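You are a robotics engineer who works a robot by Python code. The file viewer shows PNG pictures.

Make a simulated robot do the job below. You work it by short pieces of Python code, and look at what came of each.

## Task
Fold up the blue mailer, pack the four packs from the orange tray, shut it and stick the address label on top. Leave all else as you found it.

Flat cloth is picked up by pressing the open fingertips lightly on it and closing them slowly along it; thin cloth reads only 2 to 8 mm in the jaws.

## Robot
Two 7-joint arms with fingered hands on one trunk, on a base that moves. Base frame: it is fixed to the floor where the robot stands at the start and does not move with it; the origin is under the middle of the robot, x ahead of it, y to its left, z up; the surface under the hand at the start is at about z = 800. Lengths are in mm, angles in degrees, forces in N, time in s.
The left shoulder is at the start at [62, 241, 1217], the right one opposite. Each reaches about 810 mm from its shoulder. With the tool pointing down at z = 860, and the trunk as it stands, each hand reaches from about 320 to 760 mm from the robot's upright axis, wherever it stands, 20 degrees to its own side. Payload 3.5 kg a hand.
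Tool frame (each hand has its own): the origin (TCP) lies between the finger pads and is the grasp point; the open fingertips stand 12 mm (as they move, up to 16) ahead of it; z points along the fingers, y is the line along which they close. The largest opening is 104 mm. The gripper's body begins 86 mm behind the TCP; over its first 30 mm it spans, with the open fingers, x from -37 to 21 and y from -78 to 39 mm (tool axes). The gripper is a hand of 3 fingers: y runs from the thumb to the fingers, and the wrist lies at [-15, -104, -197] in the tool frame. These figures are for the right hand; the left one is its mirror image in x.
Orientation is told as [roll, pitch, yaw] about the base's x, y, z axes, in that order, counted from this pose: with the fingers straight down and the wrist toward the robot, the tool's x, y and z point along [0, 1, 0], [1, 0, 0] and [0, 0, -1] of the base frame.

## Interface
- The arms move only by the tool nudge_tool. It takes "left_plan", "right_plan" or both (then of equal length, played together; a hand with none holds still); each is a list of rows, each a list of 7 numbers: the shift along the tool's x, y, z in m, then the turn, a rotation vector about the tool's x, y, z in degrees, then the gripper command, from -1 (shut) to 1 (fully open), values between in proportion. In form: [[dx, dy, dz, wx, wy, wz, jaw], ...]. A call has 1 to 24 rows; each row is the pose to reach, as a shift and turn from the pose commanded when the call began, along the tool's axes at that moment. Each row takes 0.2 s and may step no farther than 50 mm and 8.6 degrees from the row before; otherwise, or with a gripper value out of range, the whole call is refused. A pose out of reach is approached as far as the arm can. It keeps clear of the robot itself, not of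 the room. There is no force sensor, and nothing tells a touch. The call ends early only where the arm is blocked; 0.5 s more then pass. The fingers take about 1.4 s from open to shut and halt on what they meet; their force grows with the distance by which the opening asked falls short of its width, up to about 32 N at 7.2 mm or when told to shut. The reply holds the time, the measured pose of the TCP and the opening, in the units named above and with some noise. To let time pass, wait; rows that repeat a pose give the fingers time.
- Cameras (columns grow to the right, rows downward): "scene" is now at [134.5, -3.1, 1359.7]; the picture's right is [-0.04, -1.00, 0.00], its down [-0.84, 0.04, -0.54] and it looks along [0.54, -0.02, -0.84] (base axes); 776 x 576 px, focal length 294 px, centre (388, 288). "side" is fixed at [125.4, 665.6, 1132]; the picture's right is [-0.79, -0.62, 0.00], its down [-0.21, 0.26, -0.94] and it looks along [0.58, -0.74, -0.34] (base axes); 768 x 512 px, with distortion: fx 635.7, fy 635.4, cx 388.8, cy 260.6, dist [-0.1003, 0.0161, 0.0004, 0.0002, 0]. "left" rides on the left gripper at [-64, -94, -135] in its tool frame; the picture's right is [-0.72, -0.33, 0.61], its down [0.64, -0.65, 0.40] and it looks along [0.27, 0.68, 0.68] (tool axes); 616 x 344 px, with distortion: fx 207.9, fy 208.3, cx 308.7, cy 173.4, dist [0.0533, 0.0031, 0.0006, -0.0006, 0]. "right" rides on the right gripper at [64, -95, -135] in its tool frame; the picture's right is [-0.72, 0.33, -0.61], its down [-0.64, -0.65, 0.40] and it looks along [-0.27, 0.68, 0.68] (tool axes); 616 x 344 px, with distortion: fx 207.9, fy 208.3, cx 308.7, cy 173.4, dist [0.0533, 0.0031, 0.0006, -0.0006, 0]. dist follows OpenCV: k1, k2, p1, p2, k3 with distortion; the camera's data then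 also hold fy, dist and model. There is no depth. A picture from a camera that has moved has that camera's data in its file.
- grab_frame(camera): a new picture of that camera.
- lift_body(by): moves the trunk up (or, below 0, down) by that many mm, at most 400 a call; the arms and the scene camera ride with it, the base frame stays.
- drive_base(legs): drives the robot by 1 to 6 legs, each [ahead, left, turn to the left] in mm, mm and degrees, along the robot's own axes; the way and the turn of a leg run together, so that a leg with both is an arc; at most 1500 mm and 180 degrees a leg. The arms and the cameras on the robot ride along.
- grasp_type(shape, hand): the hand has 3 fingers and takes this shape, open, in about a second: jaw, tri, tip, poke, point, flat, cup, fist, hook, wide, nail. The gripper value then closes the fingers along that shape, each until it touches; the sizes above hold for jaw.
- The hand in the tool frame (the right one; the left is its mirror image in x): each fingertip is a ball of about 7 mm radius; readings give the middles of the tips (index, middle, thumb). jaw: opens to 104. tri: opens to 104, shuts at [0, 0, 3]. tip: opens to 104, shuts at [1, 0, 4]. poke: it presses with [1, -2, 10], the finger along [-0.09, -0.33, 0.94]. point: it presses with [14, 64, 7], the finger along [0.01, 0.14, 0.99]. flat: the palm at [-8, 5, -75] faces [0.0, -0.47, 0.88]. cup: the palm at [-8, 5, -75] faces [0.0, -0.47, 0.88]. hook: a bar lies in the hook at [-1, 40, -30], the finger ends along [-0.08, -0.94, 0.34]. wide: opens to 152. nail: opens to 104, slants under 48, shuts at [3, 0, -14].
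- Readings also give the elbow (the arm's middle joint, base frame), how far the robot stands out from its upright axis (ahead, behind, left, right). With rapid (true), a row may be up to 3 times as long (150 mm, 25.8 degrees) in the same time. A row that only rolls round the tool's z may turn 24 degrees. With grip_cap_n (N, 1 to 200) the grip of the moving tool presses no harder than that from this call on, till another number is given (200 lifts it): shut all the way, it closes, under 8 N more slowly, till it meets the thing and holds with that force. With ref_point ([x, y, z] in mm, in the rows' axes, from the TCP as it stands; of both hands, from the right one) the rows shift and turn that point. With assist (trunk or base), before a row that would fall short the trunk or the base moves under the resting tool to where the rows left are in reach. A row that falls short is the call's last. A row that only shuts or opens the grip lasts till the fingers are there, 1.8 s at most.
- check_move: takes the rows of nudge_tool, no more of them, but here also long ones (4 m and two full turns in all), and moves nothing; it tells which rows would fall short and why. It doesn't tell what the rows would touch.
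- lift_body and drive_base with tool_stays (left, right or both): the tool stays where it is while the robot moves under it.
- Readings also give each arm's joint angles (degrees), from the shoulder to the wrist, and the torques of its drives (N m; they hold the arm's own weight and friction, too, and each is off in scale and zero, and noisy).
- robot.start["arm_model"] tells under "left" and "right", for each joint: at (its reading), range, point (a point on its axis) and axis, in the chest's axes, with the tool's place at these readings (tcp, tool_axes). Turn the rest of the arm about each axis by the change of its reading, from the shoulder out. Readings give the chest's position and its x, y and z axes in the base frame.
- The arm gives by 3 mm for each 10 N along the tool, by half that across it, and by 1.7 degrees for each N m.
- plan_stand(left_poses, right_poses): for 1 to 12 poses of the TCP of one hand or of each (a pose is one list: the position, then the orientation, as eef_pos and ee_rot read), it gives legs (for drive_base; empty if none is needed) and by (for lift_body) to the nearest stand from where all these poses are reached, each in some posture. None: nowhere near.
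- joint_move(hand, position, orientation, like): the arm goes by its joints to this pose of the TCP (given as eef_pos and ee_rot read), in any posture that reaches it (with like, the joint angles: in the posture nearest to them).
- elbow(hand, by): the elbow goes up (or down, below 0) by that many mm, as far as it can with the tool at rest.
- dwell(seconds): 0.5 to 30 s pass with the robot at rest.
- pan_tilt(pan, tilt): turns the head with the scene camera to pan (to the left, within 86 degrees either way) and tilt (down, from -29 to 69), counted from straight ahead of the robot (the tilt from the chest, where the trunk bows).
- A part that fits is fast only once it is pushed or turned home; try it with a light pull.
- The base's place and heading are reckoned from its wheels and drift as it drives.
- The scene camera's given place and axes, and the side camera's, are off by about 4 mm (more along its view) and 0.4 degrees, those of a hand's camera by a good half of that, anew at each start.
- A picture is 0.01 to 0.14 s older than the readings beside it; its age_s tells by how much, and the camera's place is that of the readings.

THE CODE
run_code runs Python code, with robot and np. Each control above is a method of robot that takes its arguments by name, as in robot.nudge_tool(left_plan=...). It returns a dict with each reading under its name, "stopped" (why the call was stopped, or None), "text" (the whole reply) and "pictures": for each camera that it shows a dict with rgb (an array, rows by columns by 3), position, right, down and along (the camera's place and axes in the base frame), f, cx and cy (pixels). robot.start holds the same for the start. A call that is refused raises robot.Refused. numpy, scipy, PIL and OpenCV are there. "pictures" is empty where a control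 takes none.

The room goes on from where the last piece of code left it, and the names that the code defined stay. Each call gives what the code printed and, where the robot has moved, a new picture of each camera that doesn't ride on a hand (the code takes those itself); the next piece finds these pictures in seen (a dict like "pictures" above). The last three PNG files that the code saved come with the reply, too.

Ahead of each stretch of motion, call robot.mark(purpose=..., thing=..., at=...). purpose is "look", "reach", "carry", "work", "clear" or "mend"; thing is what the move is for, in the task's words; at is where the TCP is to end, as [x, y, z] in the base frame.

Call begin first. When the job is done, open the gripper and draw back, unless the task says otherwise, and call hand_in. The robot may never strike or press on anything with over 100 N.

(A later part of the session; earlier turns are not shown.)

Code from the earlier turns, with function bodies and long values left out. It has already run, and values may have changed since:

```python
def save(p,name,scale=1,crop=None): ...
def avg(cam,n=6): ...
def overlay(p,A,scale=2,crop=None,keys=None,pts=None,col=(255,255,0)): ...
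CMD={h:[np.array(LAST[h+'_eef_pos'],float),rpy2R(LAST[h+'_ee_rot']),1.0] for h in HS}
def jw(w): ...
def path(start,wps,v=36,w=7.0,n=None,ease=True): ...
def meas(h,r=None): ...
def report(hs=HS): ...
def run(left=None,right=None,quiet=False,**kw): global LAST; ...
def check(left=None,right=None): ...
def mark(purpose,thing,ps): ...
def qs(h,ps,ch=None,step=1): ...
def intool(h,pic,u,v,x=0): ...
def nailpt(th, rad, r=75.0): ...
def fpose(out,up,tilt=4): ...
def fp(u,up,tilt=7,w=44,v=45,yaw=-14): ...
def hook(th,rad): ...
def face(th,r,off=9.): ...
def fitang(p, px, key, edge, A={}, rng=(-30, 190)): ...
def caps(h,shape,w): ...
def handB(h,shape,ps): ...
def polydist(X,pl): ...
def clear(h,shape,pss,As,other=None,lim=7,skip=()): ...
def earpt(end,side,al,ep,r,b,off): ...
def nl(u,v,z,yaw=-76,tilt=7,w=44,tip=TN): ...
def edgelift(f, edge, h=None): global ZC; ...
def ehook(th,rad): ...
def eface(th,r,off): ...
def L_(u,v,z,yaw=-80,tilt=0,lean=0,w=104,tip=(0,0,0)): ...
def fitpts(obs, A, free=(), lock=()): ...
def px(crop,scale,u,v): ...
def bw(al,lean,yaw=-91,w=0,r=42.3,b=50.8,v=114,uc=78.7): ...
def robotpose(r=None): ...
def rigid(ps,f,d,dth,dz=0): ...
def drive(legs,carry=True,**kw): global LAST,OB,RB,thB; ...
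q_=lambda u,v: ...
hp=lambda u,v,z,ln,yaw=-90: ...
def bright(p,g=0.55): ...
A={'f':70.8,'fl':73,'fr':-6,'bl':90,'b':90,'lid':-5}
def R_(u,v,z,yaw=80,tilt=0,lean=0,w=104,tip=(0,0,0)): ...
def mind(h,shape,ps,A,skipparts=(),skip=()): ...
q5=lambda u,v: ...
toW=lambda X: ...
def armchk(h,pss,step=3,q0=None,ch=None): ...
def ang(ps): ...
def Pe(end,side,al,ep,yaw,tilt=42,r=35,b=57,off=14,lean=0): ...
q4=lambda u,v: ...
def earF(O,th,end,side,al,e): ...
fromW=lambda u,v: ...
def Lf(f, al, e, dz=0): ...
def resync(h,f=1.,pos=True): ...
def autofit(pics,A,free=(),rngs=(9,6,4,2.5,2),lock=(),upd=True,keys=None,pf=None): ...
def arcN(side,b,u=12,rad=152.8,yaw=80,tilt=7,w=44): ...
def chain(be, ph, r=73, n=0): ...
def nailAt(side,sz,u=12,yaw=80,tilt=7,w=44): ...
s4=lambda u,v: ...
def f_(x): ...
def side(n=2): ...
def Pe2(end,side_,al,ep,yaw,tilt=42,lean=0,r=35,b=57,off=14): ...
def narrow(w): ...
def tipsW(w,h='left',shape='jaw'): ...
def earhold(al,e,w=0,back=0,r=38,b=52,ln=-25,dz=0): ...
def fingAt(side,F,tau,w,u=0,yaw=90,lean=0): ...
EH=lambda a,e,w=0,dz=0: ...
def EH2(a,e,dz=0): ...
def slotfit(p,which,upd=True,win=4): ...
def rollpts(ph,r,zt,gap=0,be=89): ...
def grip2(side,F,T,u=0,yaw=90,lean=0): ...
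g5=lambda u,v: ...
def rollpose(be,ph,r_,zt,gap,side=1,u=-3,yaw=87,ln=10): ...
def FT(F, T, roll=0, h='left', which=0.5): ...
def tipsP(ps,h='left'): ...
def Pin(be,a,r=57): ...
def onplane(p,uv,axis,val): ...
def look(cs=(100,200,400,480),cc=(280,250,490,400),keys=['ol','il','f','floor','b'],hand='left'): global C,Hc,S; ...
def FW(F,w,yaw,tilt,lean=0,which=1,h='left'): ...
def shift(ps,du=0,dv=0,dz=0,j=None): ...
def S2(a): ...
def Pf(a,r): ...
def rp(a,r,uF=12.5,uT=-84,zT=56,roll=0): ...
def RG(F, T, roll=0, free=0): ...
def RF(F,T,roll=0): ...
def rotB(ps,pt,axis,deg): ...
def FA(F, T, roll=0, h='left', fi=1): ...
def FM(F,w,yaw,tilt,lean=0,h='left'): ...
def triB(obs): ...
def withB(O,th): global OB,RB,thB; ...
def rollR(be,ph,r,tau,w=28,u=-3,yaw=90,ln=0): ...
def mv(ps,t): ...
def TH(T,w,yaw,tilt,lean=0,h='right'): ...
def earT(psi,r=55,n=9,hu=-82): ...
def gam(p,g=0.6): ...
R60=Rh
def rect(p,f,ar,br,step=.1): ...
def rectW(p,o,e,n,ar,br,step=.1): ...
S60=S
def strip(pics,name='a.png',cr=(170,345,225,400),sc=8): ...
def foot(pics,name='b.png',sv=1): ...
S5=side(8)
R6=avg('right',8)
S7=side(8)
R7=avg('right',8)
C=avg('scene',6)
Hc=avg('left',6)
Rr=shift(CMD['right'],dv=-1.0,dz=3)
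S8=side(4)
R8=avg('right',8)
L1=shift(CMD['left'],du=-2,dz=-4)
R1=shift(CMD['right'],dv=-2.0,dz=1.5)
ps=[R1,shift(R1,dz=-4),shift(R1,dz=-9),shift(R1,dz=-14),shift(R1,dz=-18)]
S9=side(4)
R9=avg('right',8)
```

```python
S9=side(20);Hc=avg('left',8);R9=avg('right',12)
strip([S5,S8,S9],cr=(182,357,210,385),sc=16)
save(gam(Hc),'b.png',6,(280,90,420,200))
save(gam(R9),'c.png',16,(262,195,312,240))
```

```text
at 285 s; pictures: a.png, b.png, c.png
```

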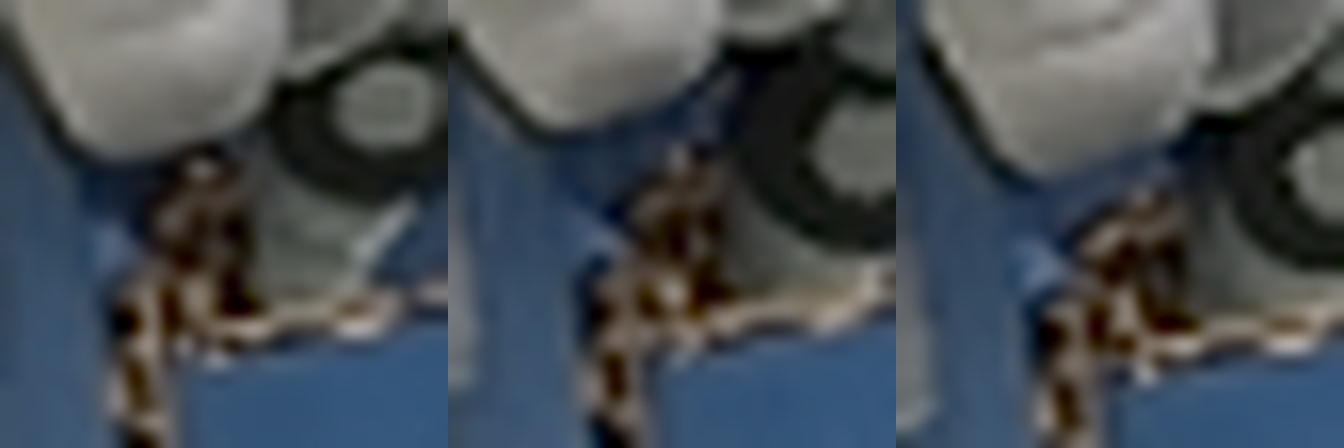

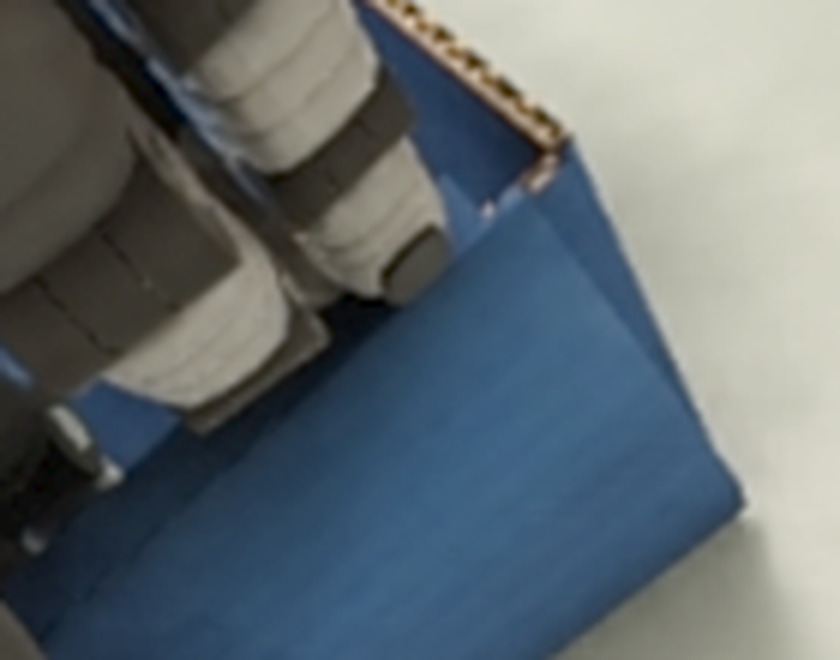

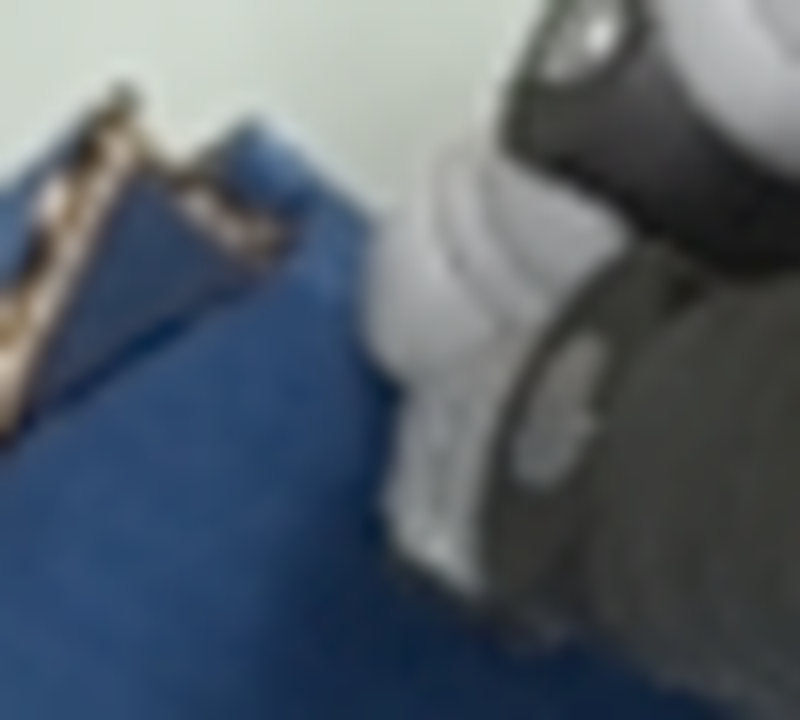

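```python
R1=CMD['right']
run(right=[shift(R1,dv=-.5,dz=-3),shift(R1,dv=-1,dz=-5.5)])
S10=side(10);R10=avg('right',8)
R1=CMD['right']
run(right=[shift(R1,dv=1,dz=7),shift(R1,dv=2,dz=15),shift(R1,dv=2,dz=19)])
S11=side(10);R11=avg('right',8)
strip([S9,S10,S11],cr=(182,357,210,385),sc=16);foot([R9,R10,R11])
```

```text
["right joints allow a turn about the tool's z of: [50.0, -70.0]"]
t 285.2
left tcp [  0.4 120.2  36.9] err [-1.1 -0.2  2.5] rot [-0.  -0.1  0.1] w 12.2 tips [[-5.5, 105.6, 34.1], [11.2, 104.5, 34.7], [0.5, 124.8, 35.5]] q [51.0, 39.0, -64.0, 80.0, 94.0, -66.0, -74.0]
right tcp [-59.4 112.7  87.7] err [-0.6  3.6 20.6] rot [ 1.3 -0.4  0.2] w 0.0 tips [[-66.1, 113.3, 84.8], [-49.4, 110.0, 86.9], [-59.0, 106.6, 83.4]] q [46.0, 0.0, -69.0, 85.0, 46.0, -55.0, -14.0]
["right joints allow a turn about the tool's z of: [50.0, -70.0]"]
t 286.3
left tcp [  0.4 120.3  37.2] err [-1.1 -0.1  2.8] rot [-0.1 -0.1 -0.1] w 10.6 tips [[-5.6, 105.7, 34.4], [11.1, 104.6, 35.1], [0.7, 126.3, 35.6]] q [51.0, 39.0, -64.0, 80.0, 94.0, -66.0, -73.0]
right tcp [-60.3 112.2  88.8] err [-1.4  1.   2.7] rot [ 0.2 -0.   0.3] w 0.0 tips [[-67.4, 113.3, 85.8], [-48.9, 111.8, 86.2], [-59.8, 106.1, 85.0]] q [47.0, 0.0, -68.0, 85.0, 46.0, -57.0, -13.0]
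at 289 s; pictures: scene, side, a.png, b.png
```

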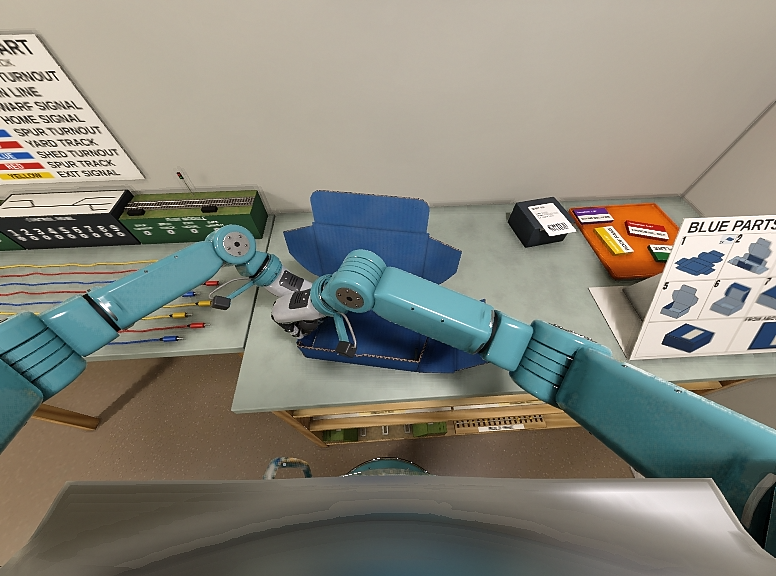

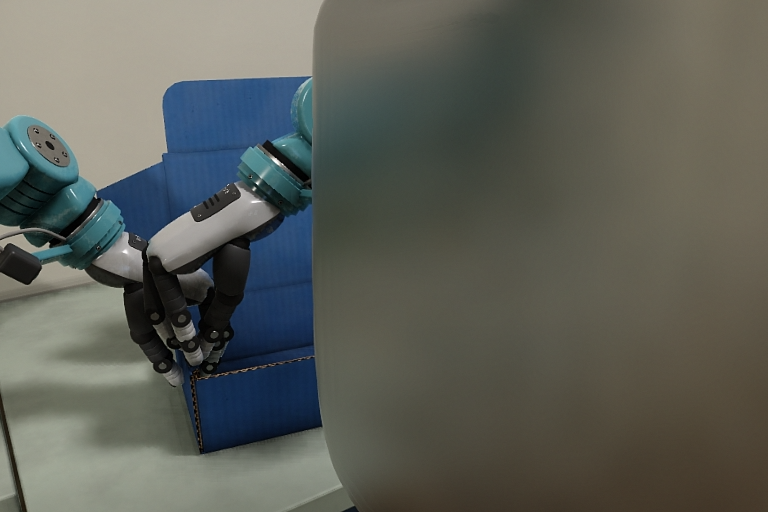

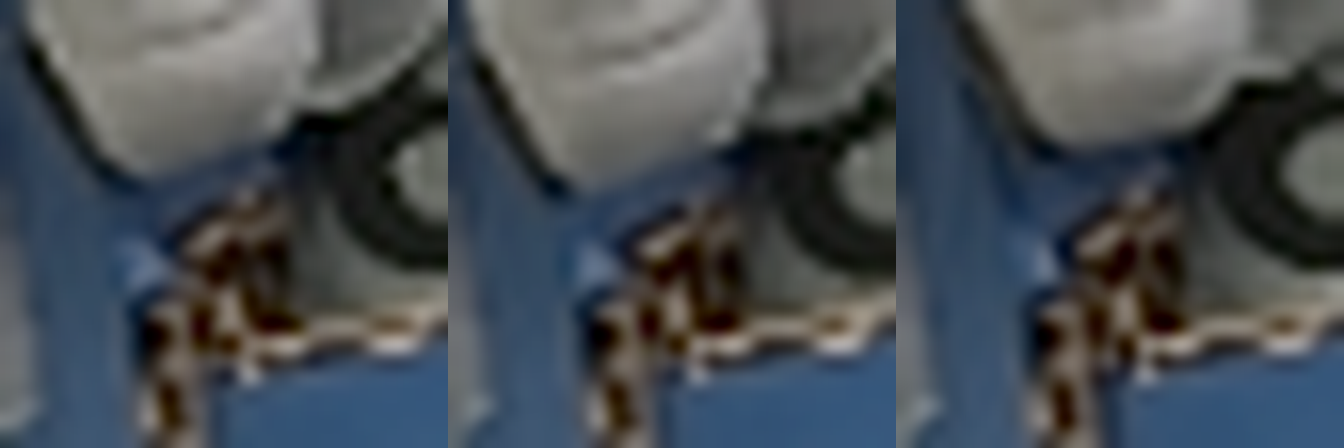

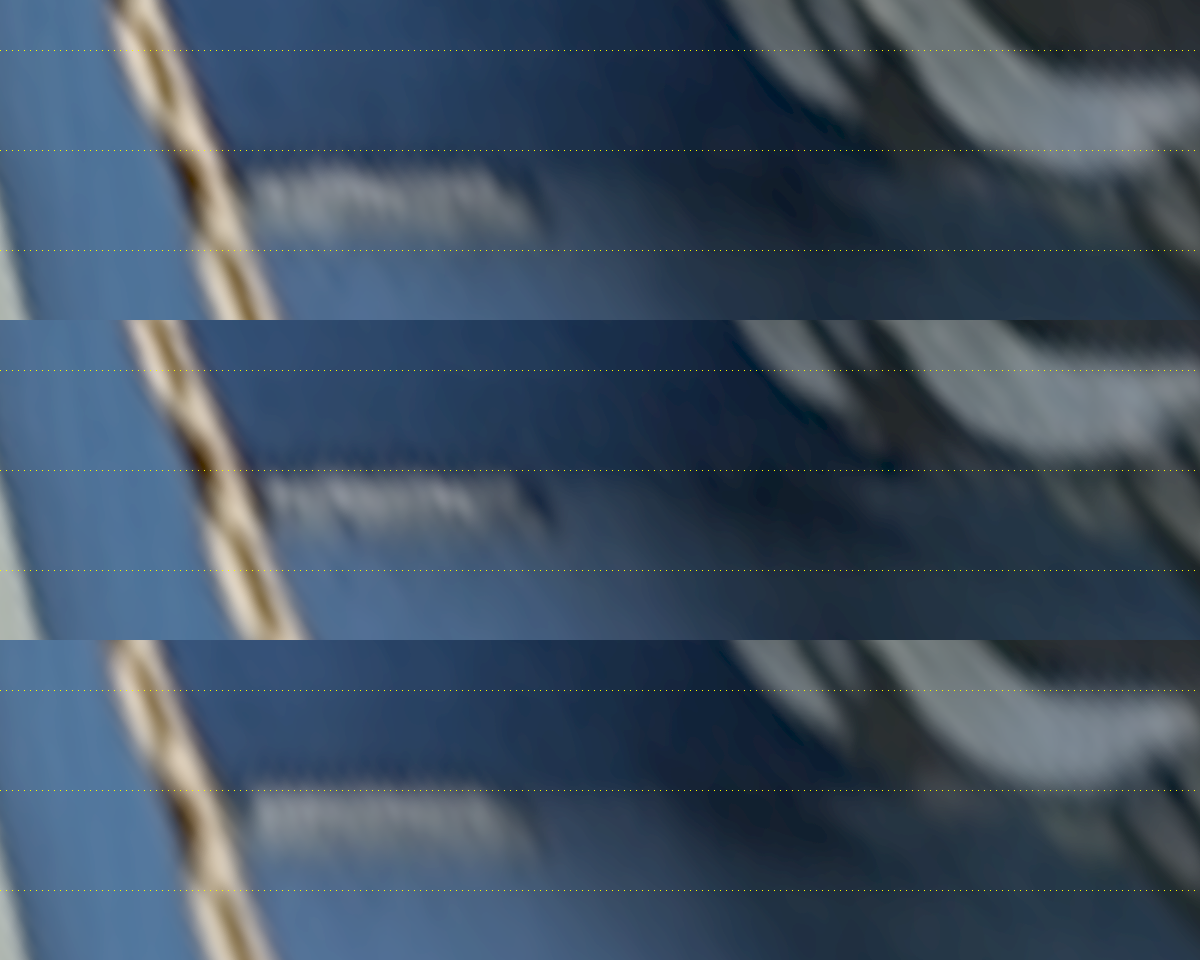

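```python
R1=shift(CMD['right'],dz=7)
L1=shift(CMD['left'],du=-1,dv=-1,dz=2.5);L2=shift(L1,j=jw(19))
mark('work','left side wall of the mailer',[L2])
run(left=[L1,L2,L2,L2],right=[shift(CMD['right'],dz=3.5),R1,R1,R1],grip_cap_n=200)
S12=side(10);R12=avg('right',8)
strip([S10,S11,S12],cr=(182,357,210,385),sc=16);foot([R7,R11,R12])
```

```text
["left joints allow a turn about the tool's z of: [120.0, -70.0]", "right joints allow a turn about the tool's z of: [50.0, -70.0]"]
t 290.8
left tcp [ -0.4 119.8  38.1] err [-0.9  0.4  1.2] rot [ 0.   0.1 -0. ] w 21.6 tips [[-6.6, 101.2, 34.9], [10.4, 100.7, 35.7], [-0.3, 128.6, 35.7]] q [51.0, 39.0, -64.0, 81.0, 94.0, -66.0, -73.0]
right tcp [-57.3 110.6  94.5] err [ 1.6 -0.5  1.4] rot [0.  0.  0.2] w 0.0 tips [[-64.9, 111.9, 89.9], [-45.8, 112.8, 91.8], [-56.2, 109.4, 93.9]] q [47.0, 0.0, -68.0, 86.0, 46.0, -58.0, -13.0]
at 291 s; pictures: scene, side, a.png, b.png
```

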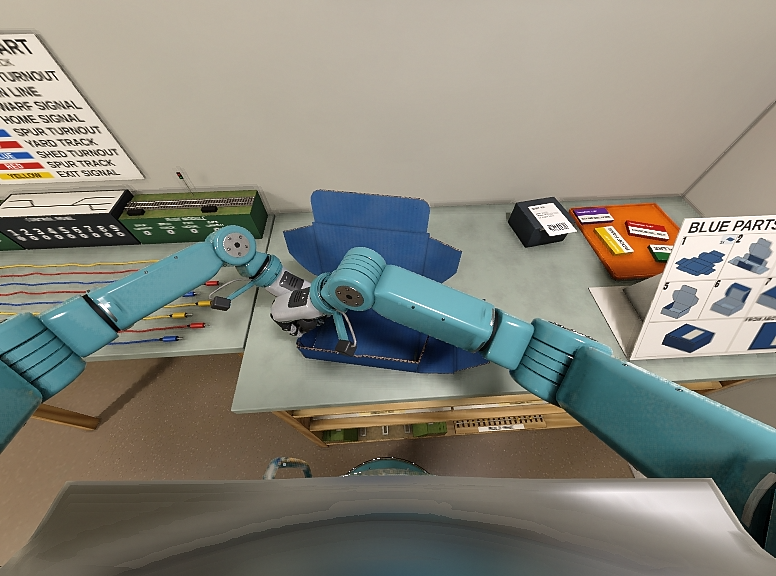

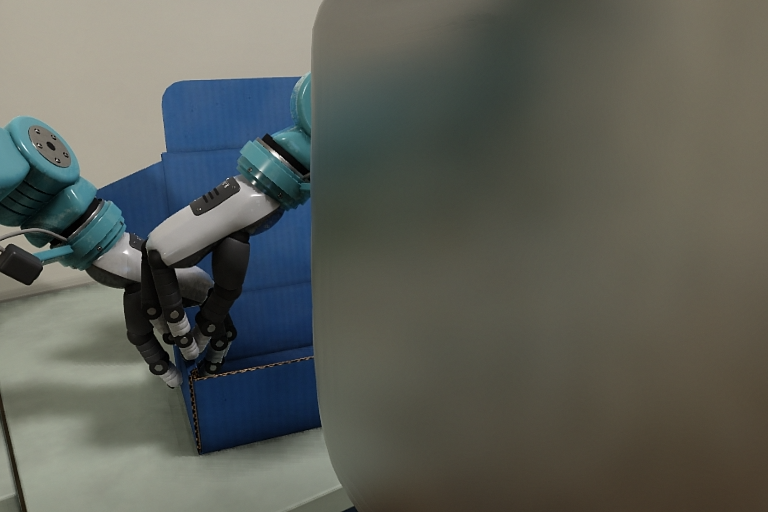

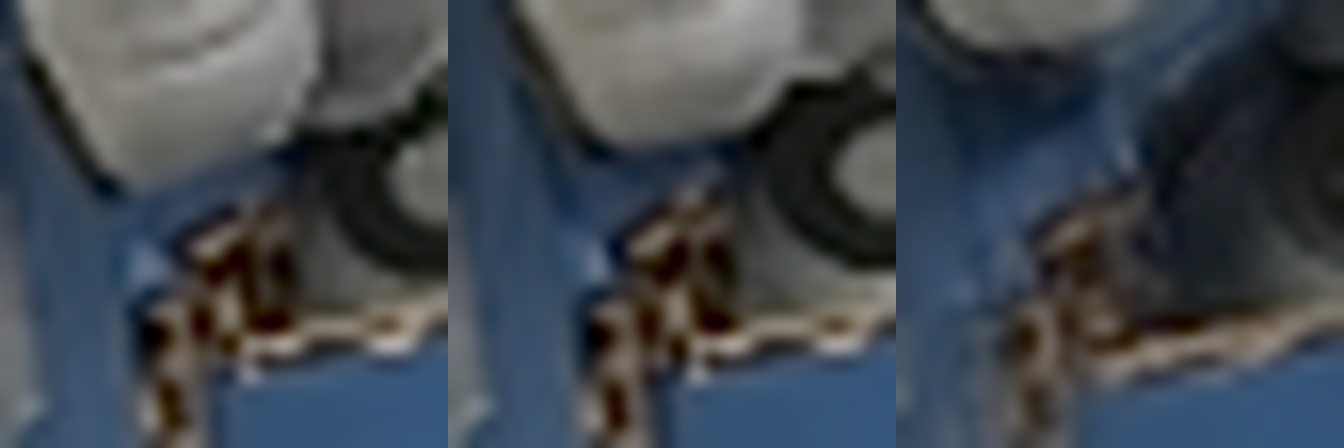

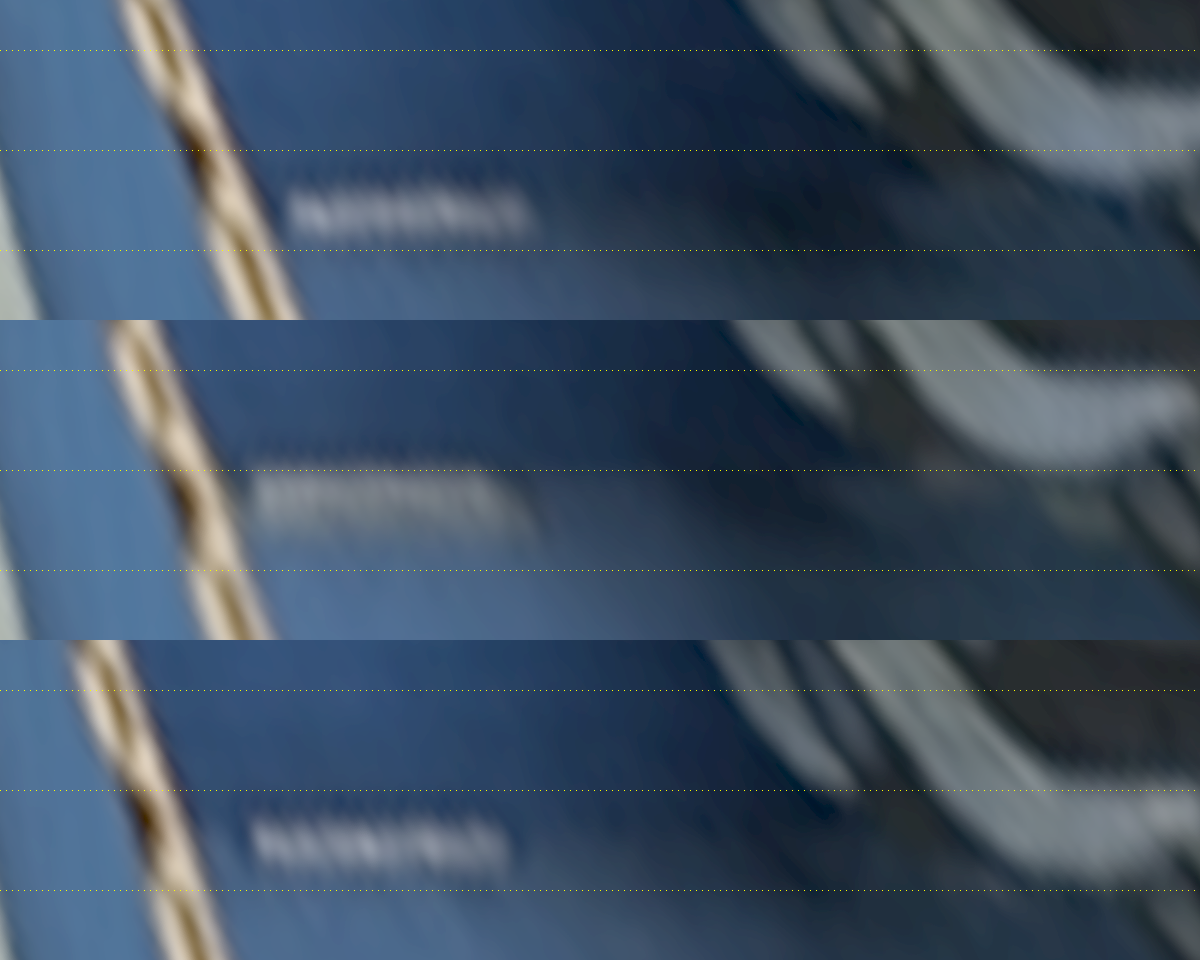

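```python
S12=side(8);R12=avg('right',8);Hc=avg('left',6)
strip([S5,S11,S12],cr=(182,357,210,385),sc=16);foot([R7,R11,R12]);save(gam(R12),'c.png',8,(225,180,345,310))
```

```text
at 291 s; pictures: a.png, b.png, c.png
```

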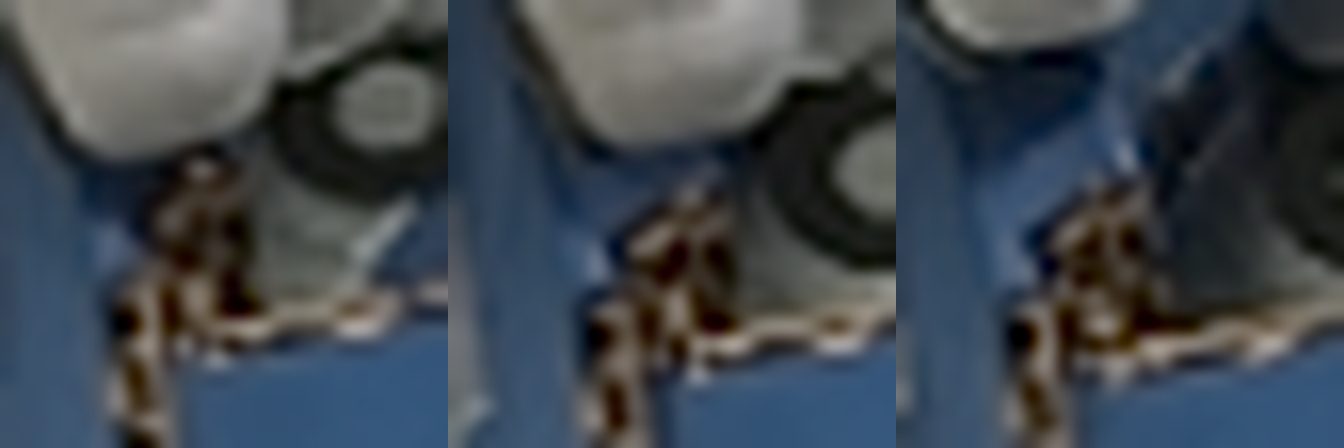

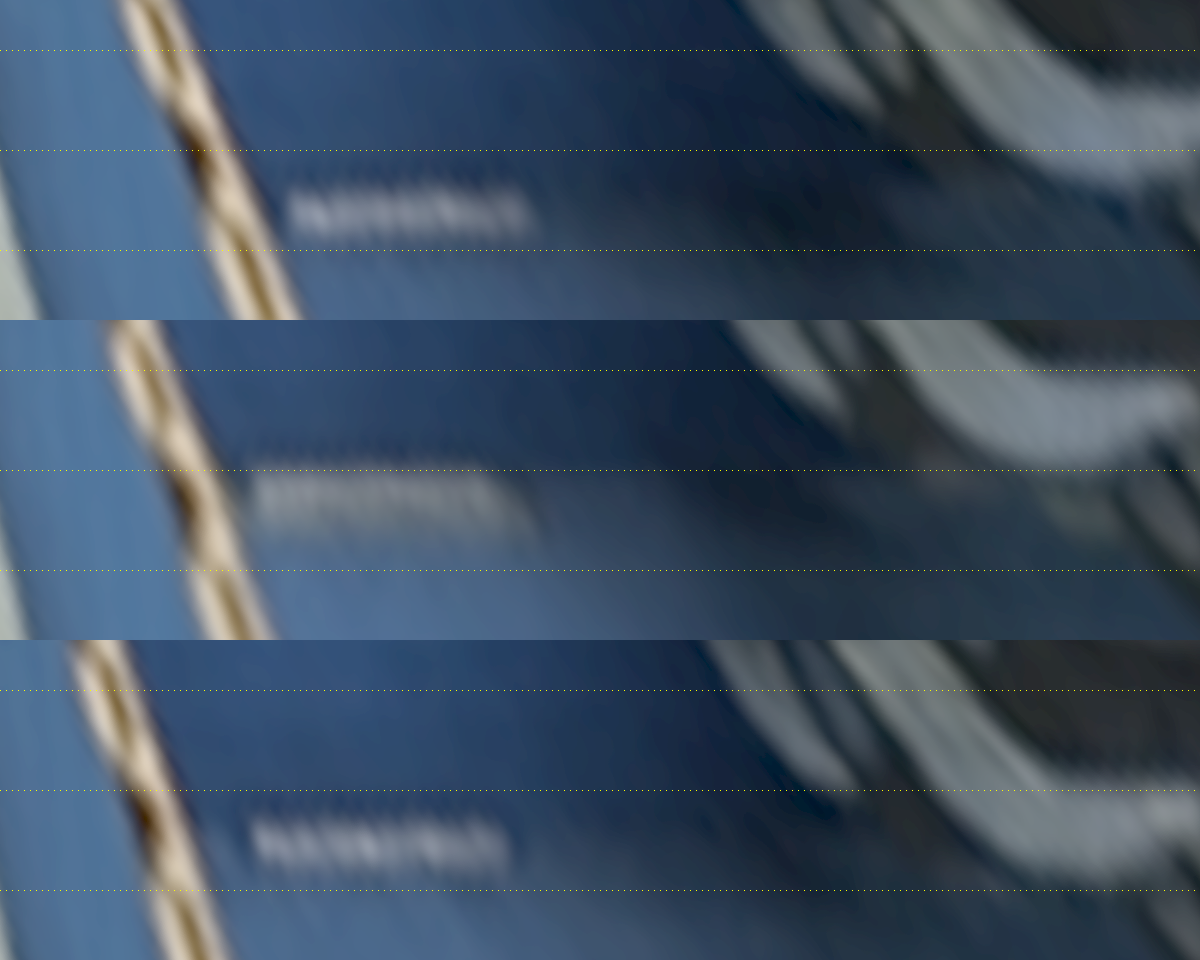

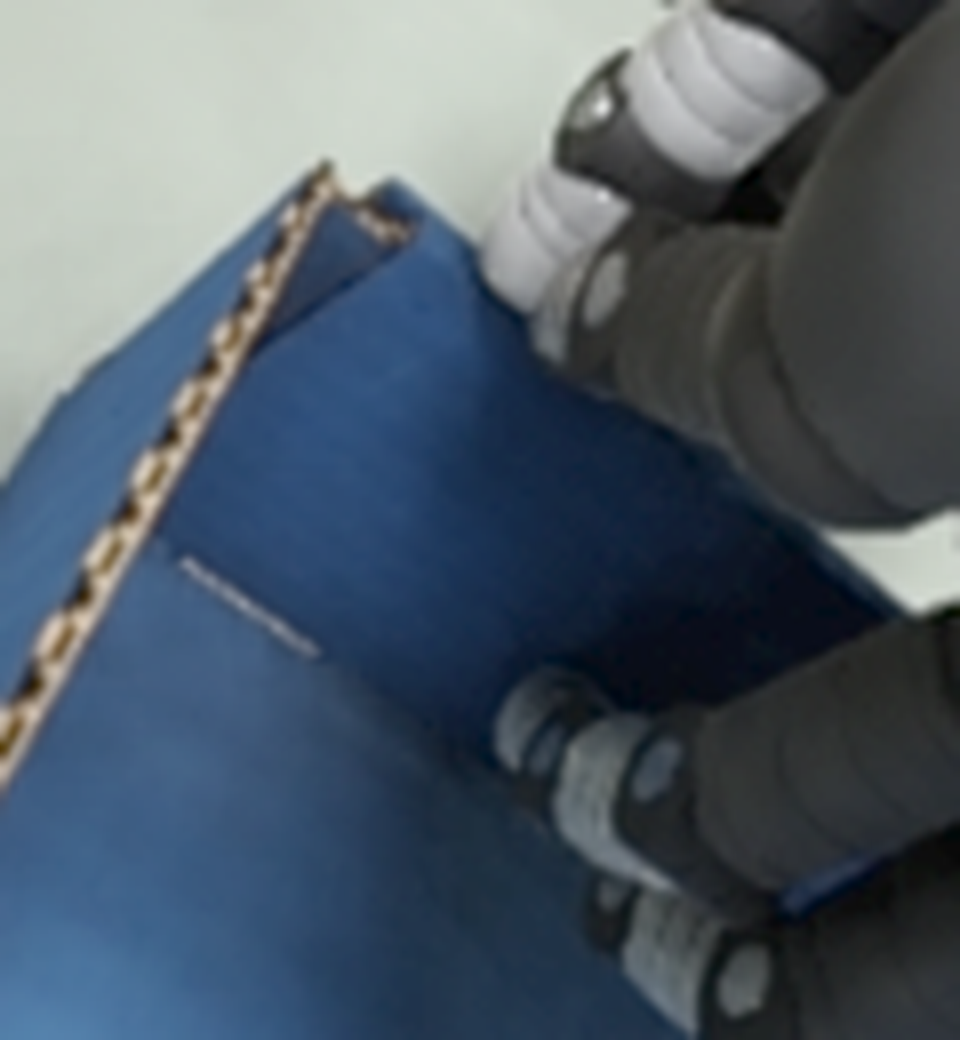

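```python
resync('right')
A['b']=81.3
Pm=FW((-45,60,112),12,88,3,0,which=.5,h='right')
Pn=FW((10,-70,112),28,90,0,0,which=.5,h='right')
P1=FW((48,-121,97),30,92,0,0,which=.5,h='right')
ps=path(CMD['right'],[Pm,Pn,P1],v=40)
Lp=[meas('left')[0],meas('left')[1],jw(20)]
clear('right','jaw',ps,A,other=('left','jaw',Lp))
armchk('right',ps)
check(right=ps)
```

```text
0 other:middle-palm 10
1 other:middle-palm 8
0 [ 48.   3. -67.  90.  47. -60. -12.] 0.0 0.0 elbowW [-225.  -61. 1047.] wristW [-117.  194. 1088.] board 294
3 [ 49.  18. -63. 101.  58. -67. -15.] 0.0 0.0 elbowW [-225. -138. 1058.] wristW [ -96.  104. 1109.] board 238
6 [ 49.  31. -57. 101.  70. -68. -30.] 0.0 0.0 elbowW [-239. -204. 1077.] wristW [ -61.    9. 1112.] board 214
8 [ 49.  33. -55.  93.  77. -68. -42.] 0.0 0.0 elbowW [-243. -218. 1083.] wristW [ -32.  -36. 1098.] board 203
right 9 ['every row is in reach']
at 291 s; pictures: scene, side
```

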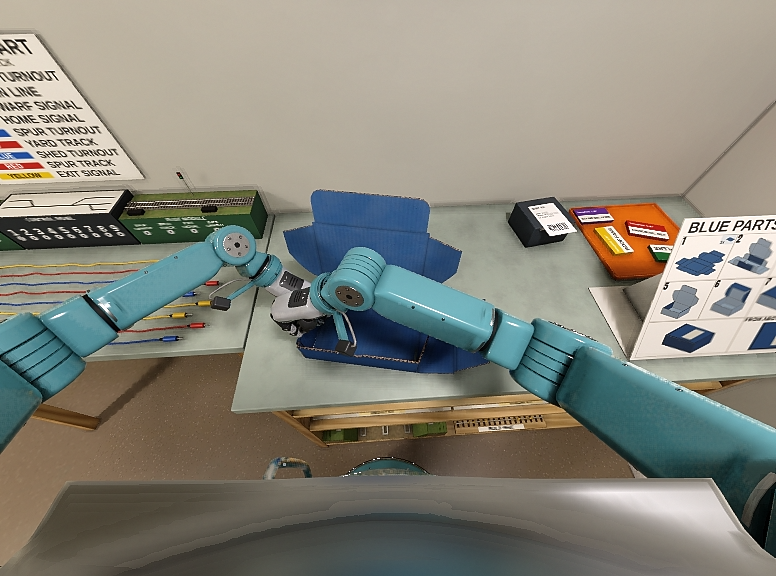

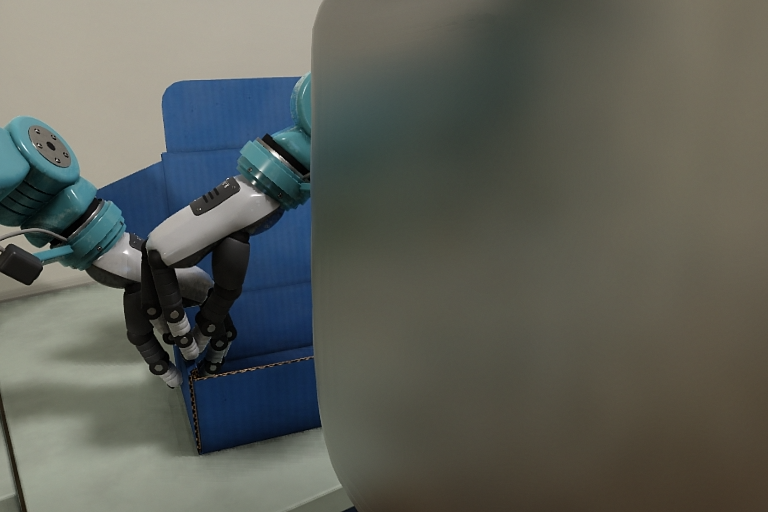

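```python
def earpt(b,y,br=85,x=None,r=7):
    x=73-3.5*y/47+r if x is None else x
    B=np.radians(b);yy=y*np.sin(np.radians(br))
    return np.array([76+x*np.cos(B)-yy*np.sin(B),-118-y*np.cos(np.radians(br)),1.5+x*np.sin(B)+yy*np.cos(B)])
print(earpt(81.3,40),earpt(89,40))
for ln,yw in ((-12,88),(-15,88),(-15,80),(-20,85)):
    print(ln,yw)
    P2=FW(earpt(89,40),30,yw,0,ln,which=0,h='right')
    clear('right','jaw',[P2],{**A,'b':89},lim=14,skip=('br',))
Pm=FW((-55,60,112),12,88,3,-6,which=0,h='right')
Pn=FW((0,-70,110),28,88,0,-14,which=0,h='right')
P1=FW(earpt(81.3,40)+[0,0,9],30,88,0,-16,which=0,h='right')
ps=path(CMD['right'],[Pm,Pn,P1],v=40)
clear('right','jaw',ps,A,other=('left','jaw',Lp))
mark('mend','back wall of the mailer',ps)
run(right=ps)
C=avg('scene',4);Rh=avg('right',6);Hc=avg('left',4)
save(overlay(C,A,5,(280,250,500,400),keys=['br','fr','f','floor','or','ir']),'a.png');save(overlay(gam(Rh),A,4,(180,100,460,330),keys=['br','fr','b']),'b.png');save(overlay(gam(Hc),A,6,(170,20,330,150),keys=['br','fr','b']),'c.png')
```

```text
[  48.26100671 -121.48622971   83.66247016] [  37.50248771 -121.48622971   79.20498567]
-12 88
0 dr:middletip 13
-15 88
0 dr:middletip 14
-15 80
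0 dr:middletip 14
-20 85
0 other:middle-palm 12
1 other:middle-palm 10
["right joints allow a turn about the tool's z of: [120.0, -180.0]"]
t 294.3
left tcp [ -0.4 119.8  38.1] err [-0.9  0.4  1.2] rot [ 0.   0.1 -0. ] w 17.1 tips [[-7.0, 100.7, 35.0], [10.9, 100.8, 34.6], [-0.8, 132.0, 34.7]] q [51.0, 39.0, -64.0, 81.0, 94.0, -66.0, -73.0]
right tcp [  50.6 -142.4   99.4] err [-1.6  1.2  1.5] rot [-0.1  0.1  0.3] w 29.1 tips [[46.1, -119.8, 93.5], [62.9, -120.8, 98.6], [50.0, -164.6, 96.2]] q [47.0, 39.0, -60.0, 106.0, 58.0, -56.0, -31.0]
at 294 s; pictures: scene, side, a.png, b.png, c.png
```

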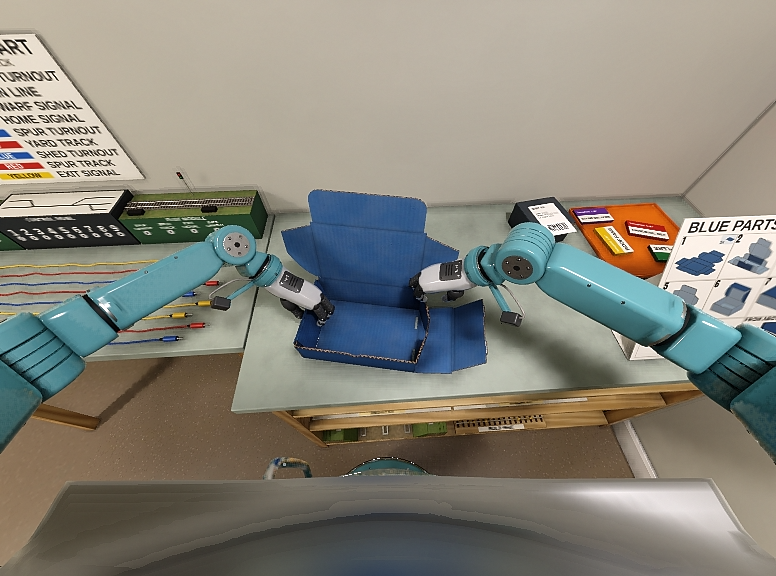

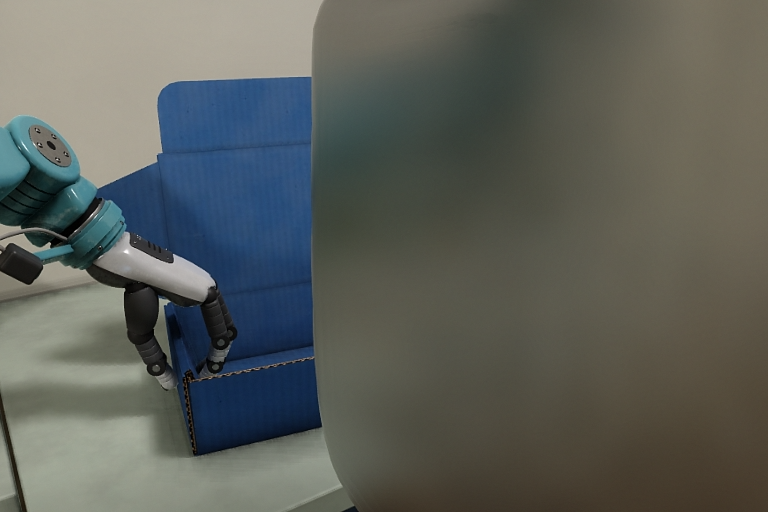

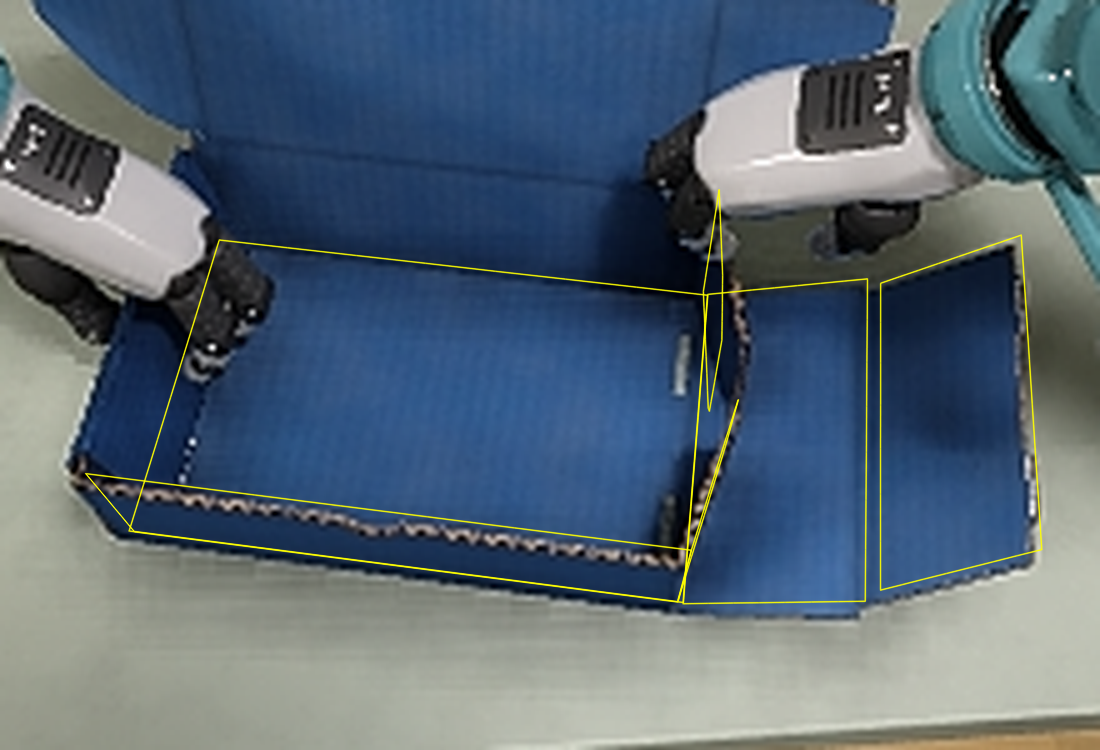

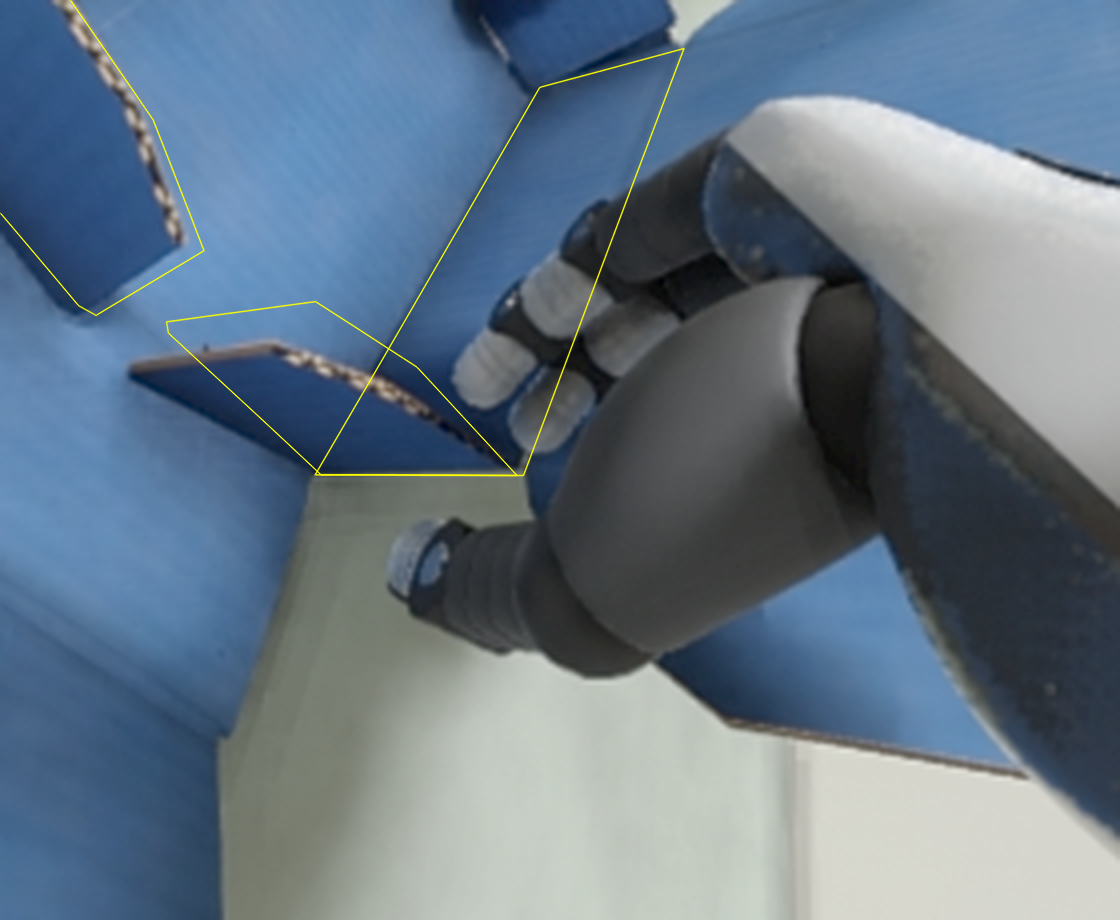

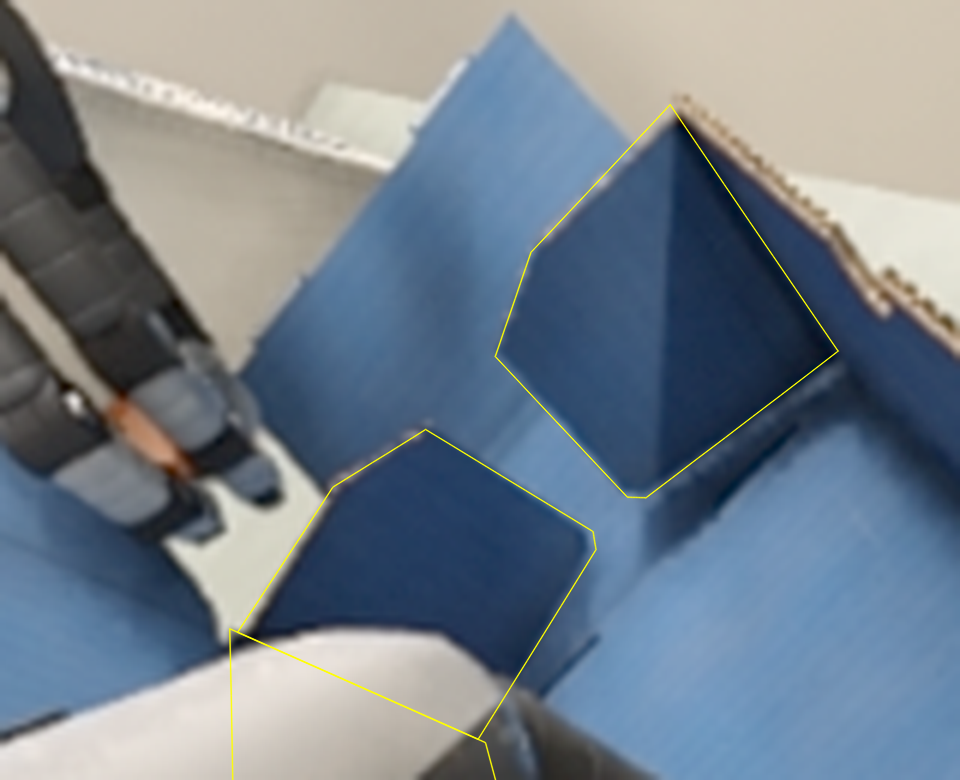

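```python
S=side(4)
x=autofit([C,S,Rh,Hc],A,free=('b','f','or','ir'),keys=['lid','tuck','dl','f','floor','or','ir'])
cR=(180,100);cL=(170,20)
print(triB([(Rh,px(cR,4,385,383)),(Hc,px(cL,6,332,488))]),triB([(Rh,px(cR,4,275,345)),(Hc,px(cL,6,425,428))]))
print(triB([(Rh,px(cR,4,183,243)),(Hc,px(cL,6,497,355))]))
x=fitpts([(Rh,px(cR,4,385,383),'br',4),(Rh,px(cR,4,275,345),'br',3),(Rh,px(cR,4,183,243),'fr',3)],A,free=('br','fr'),lock=(0,1,2))
A['br'],A['fr']=x[3:]
print(A);report()
save(overlay(gam(Rh),A,4,(180,100,460,330),keys=['br','fr','b','floor','or']),'b.png');save(overlay(C,A,5,(280,250,500,400),keys=['br','fr','f','floor','or','ir']),'a.png')
```

```text
auto [-4.3  1.2  0.4] {'b': 81.6, 'f': 89.5, 'or': 20.1, 'ir': 28.0} n 440 med 0.62
B [541.  274.1   0. ] -27.54
(array([  43.5, -129.6,   74.1]), [[2.8, 1.2], [1.8, -0.5]]) (array([  18.5, -137.9,   64.7]), [[1.5, 0.8], [0.8, -0.3]])
(array([  -9.5, -135.4,   63.5]), [[1.9, 1.3], [0.9, -0.6]])
fit [-0.1  0.  -0.5] {'br': np.float64(72.1), 'fr': np.float64(76.4)} res [1.6, 1.3, -0.2, -0.5, 0.7, 3.7]
{'f': 89.5, 'fl': 90, 'fr': np.float64(76.37339837210897), 'bl': 90, 'b': 81.6, 'lid': 0.9, 'br': np.float64(72.12639374739794), 'dr': 5.4, 'dl': 1.5, 'ol': 90, 'il': 180, 'or': 20.1, 'ir': 28.0}
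left tcp [  4.7 118.5  38.1] err [-0.8  0.4  1.2] rot [ 0.   0.1 -0. ] w 17.1 tips [[-2.1, 99.5, 35.0], [15.8, 99.4, 34.6], [4.3, 130.7, 34.7]] q [51.0, 39.0, -64.0, 81.0, 94.0, -66.0, -73.0]
right tcp [  54.  -144.    99.4] err [-1.6  1.2  1.5] rot [-0.1  0.1  0.3] w 29.1 tips [[49.7, -121.3, 93.5], [66.5, -122.4, 98.6], [53.2, -166.2, 96.2]] q [47.0, 39.0, -60.0, 106.0, 58.0, -56.0, -31.0]
at 294 s; pictures: b.png, a.png
```

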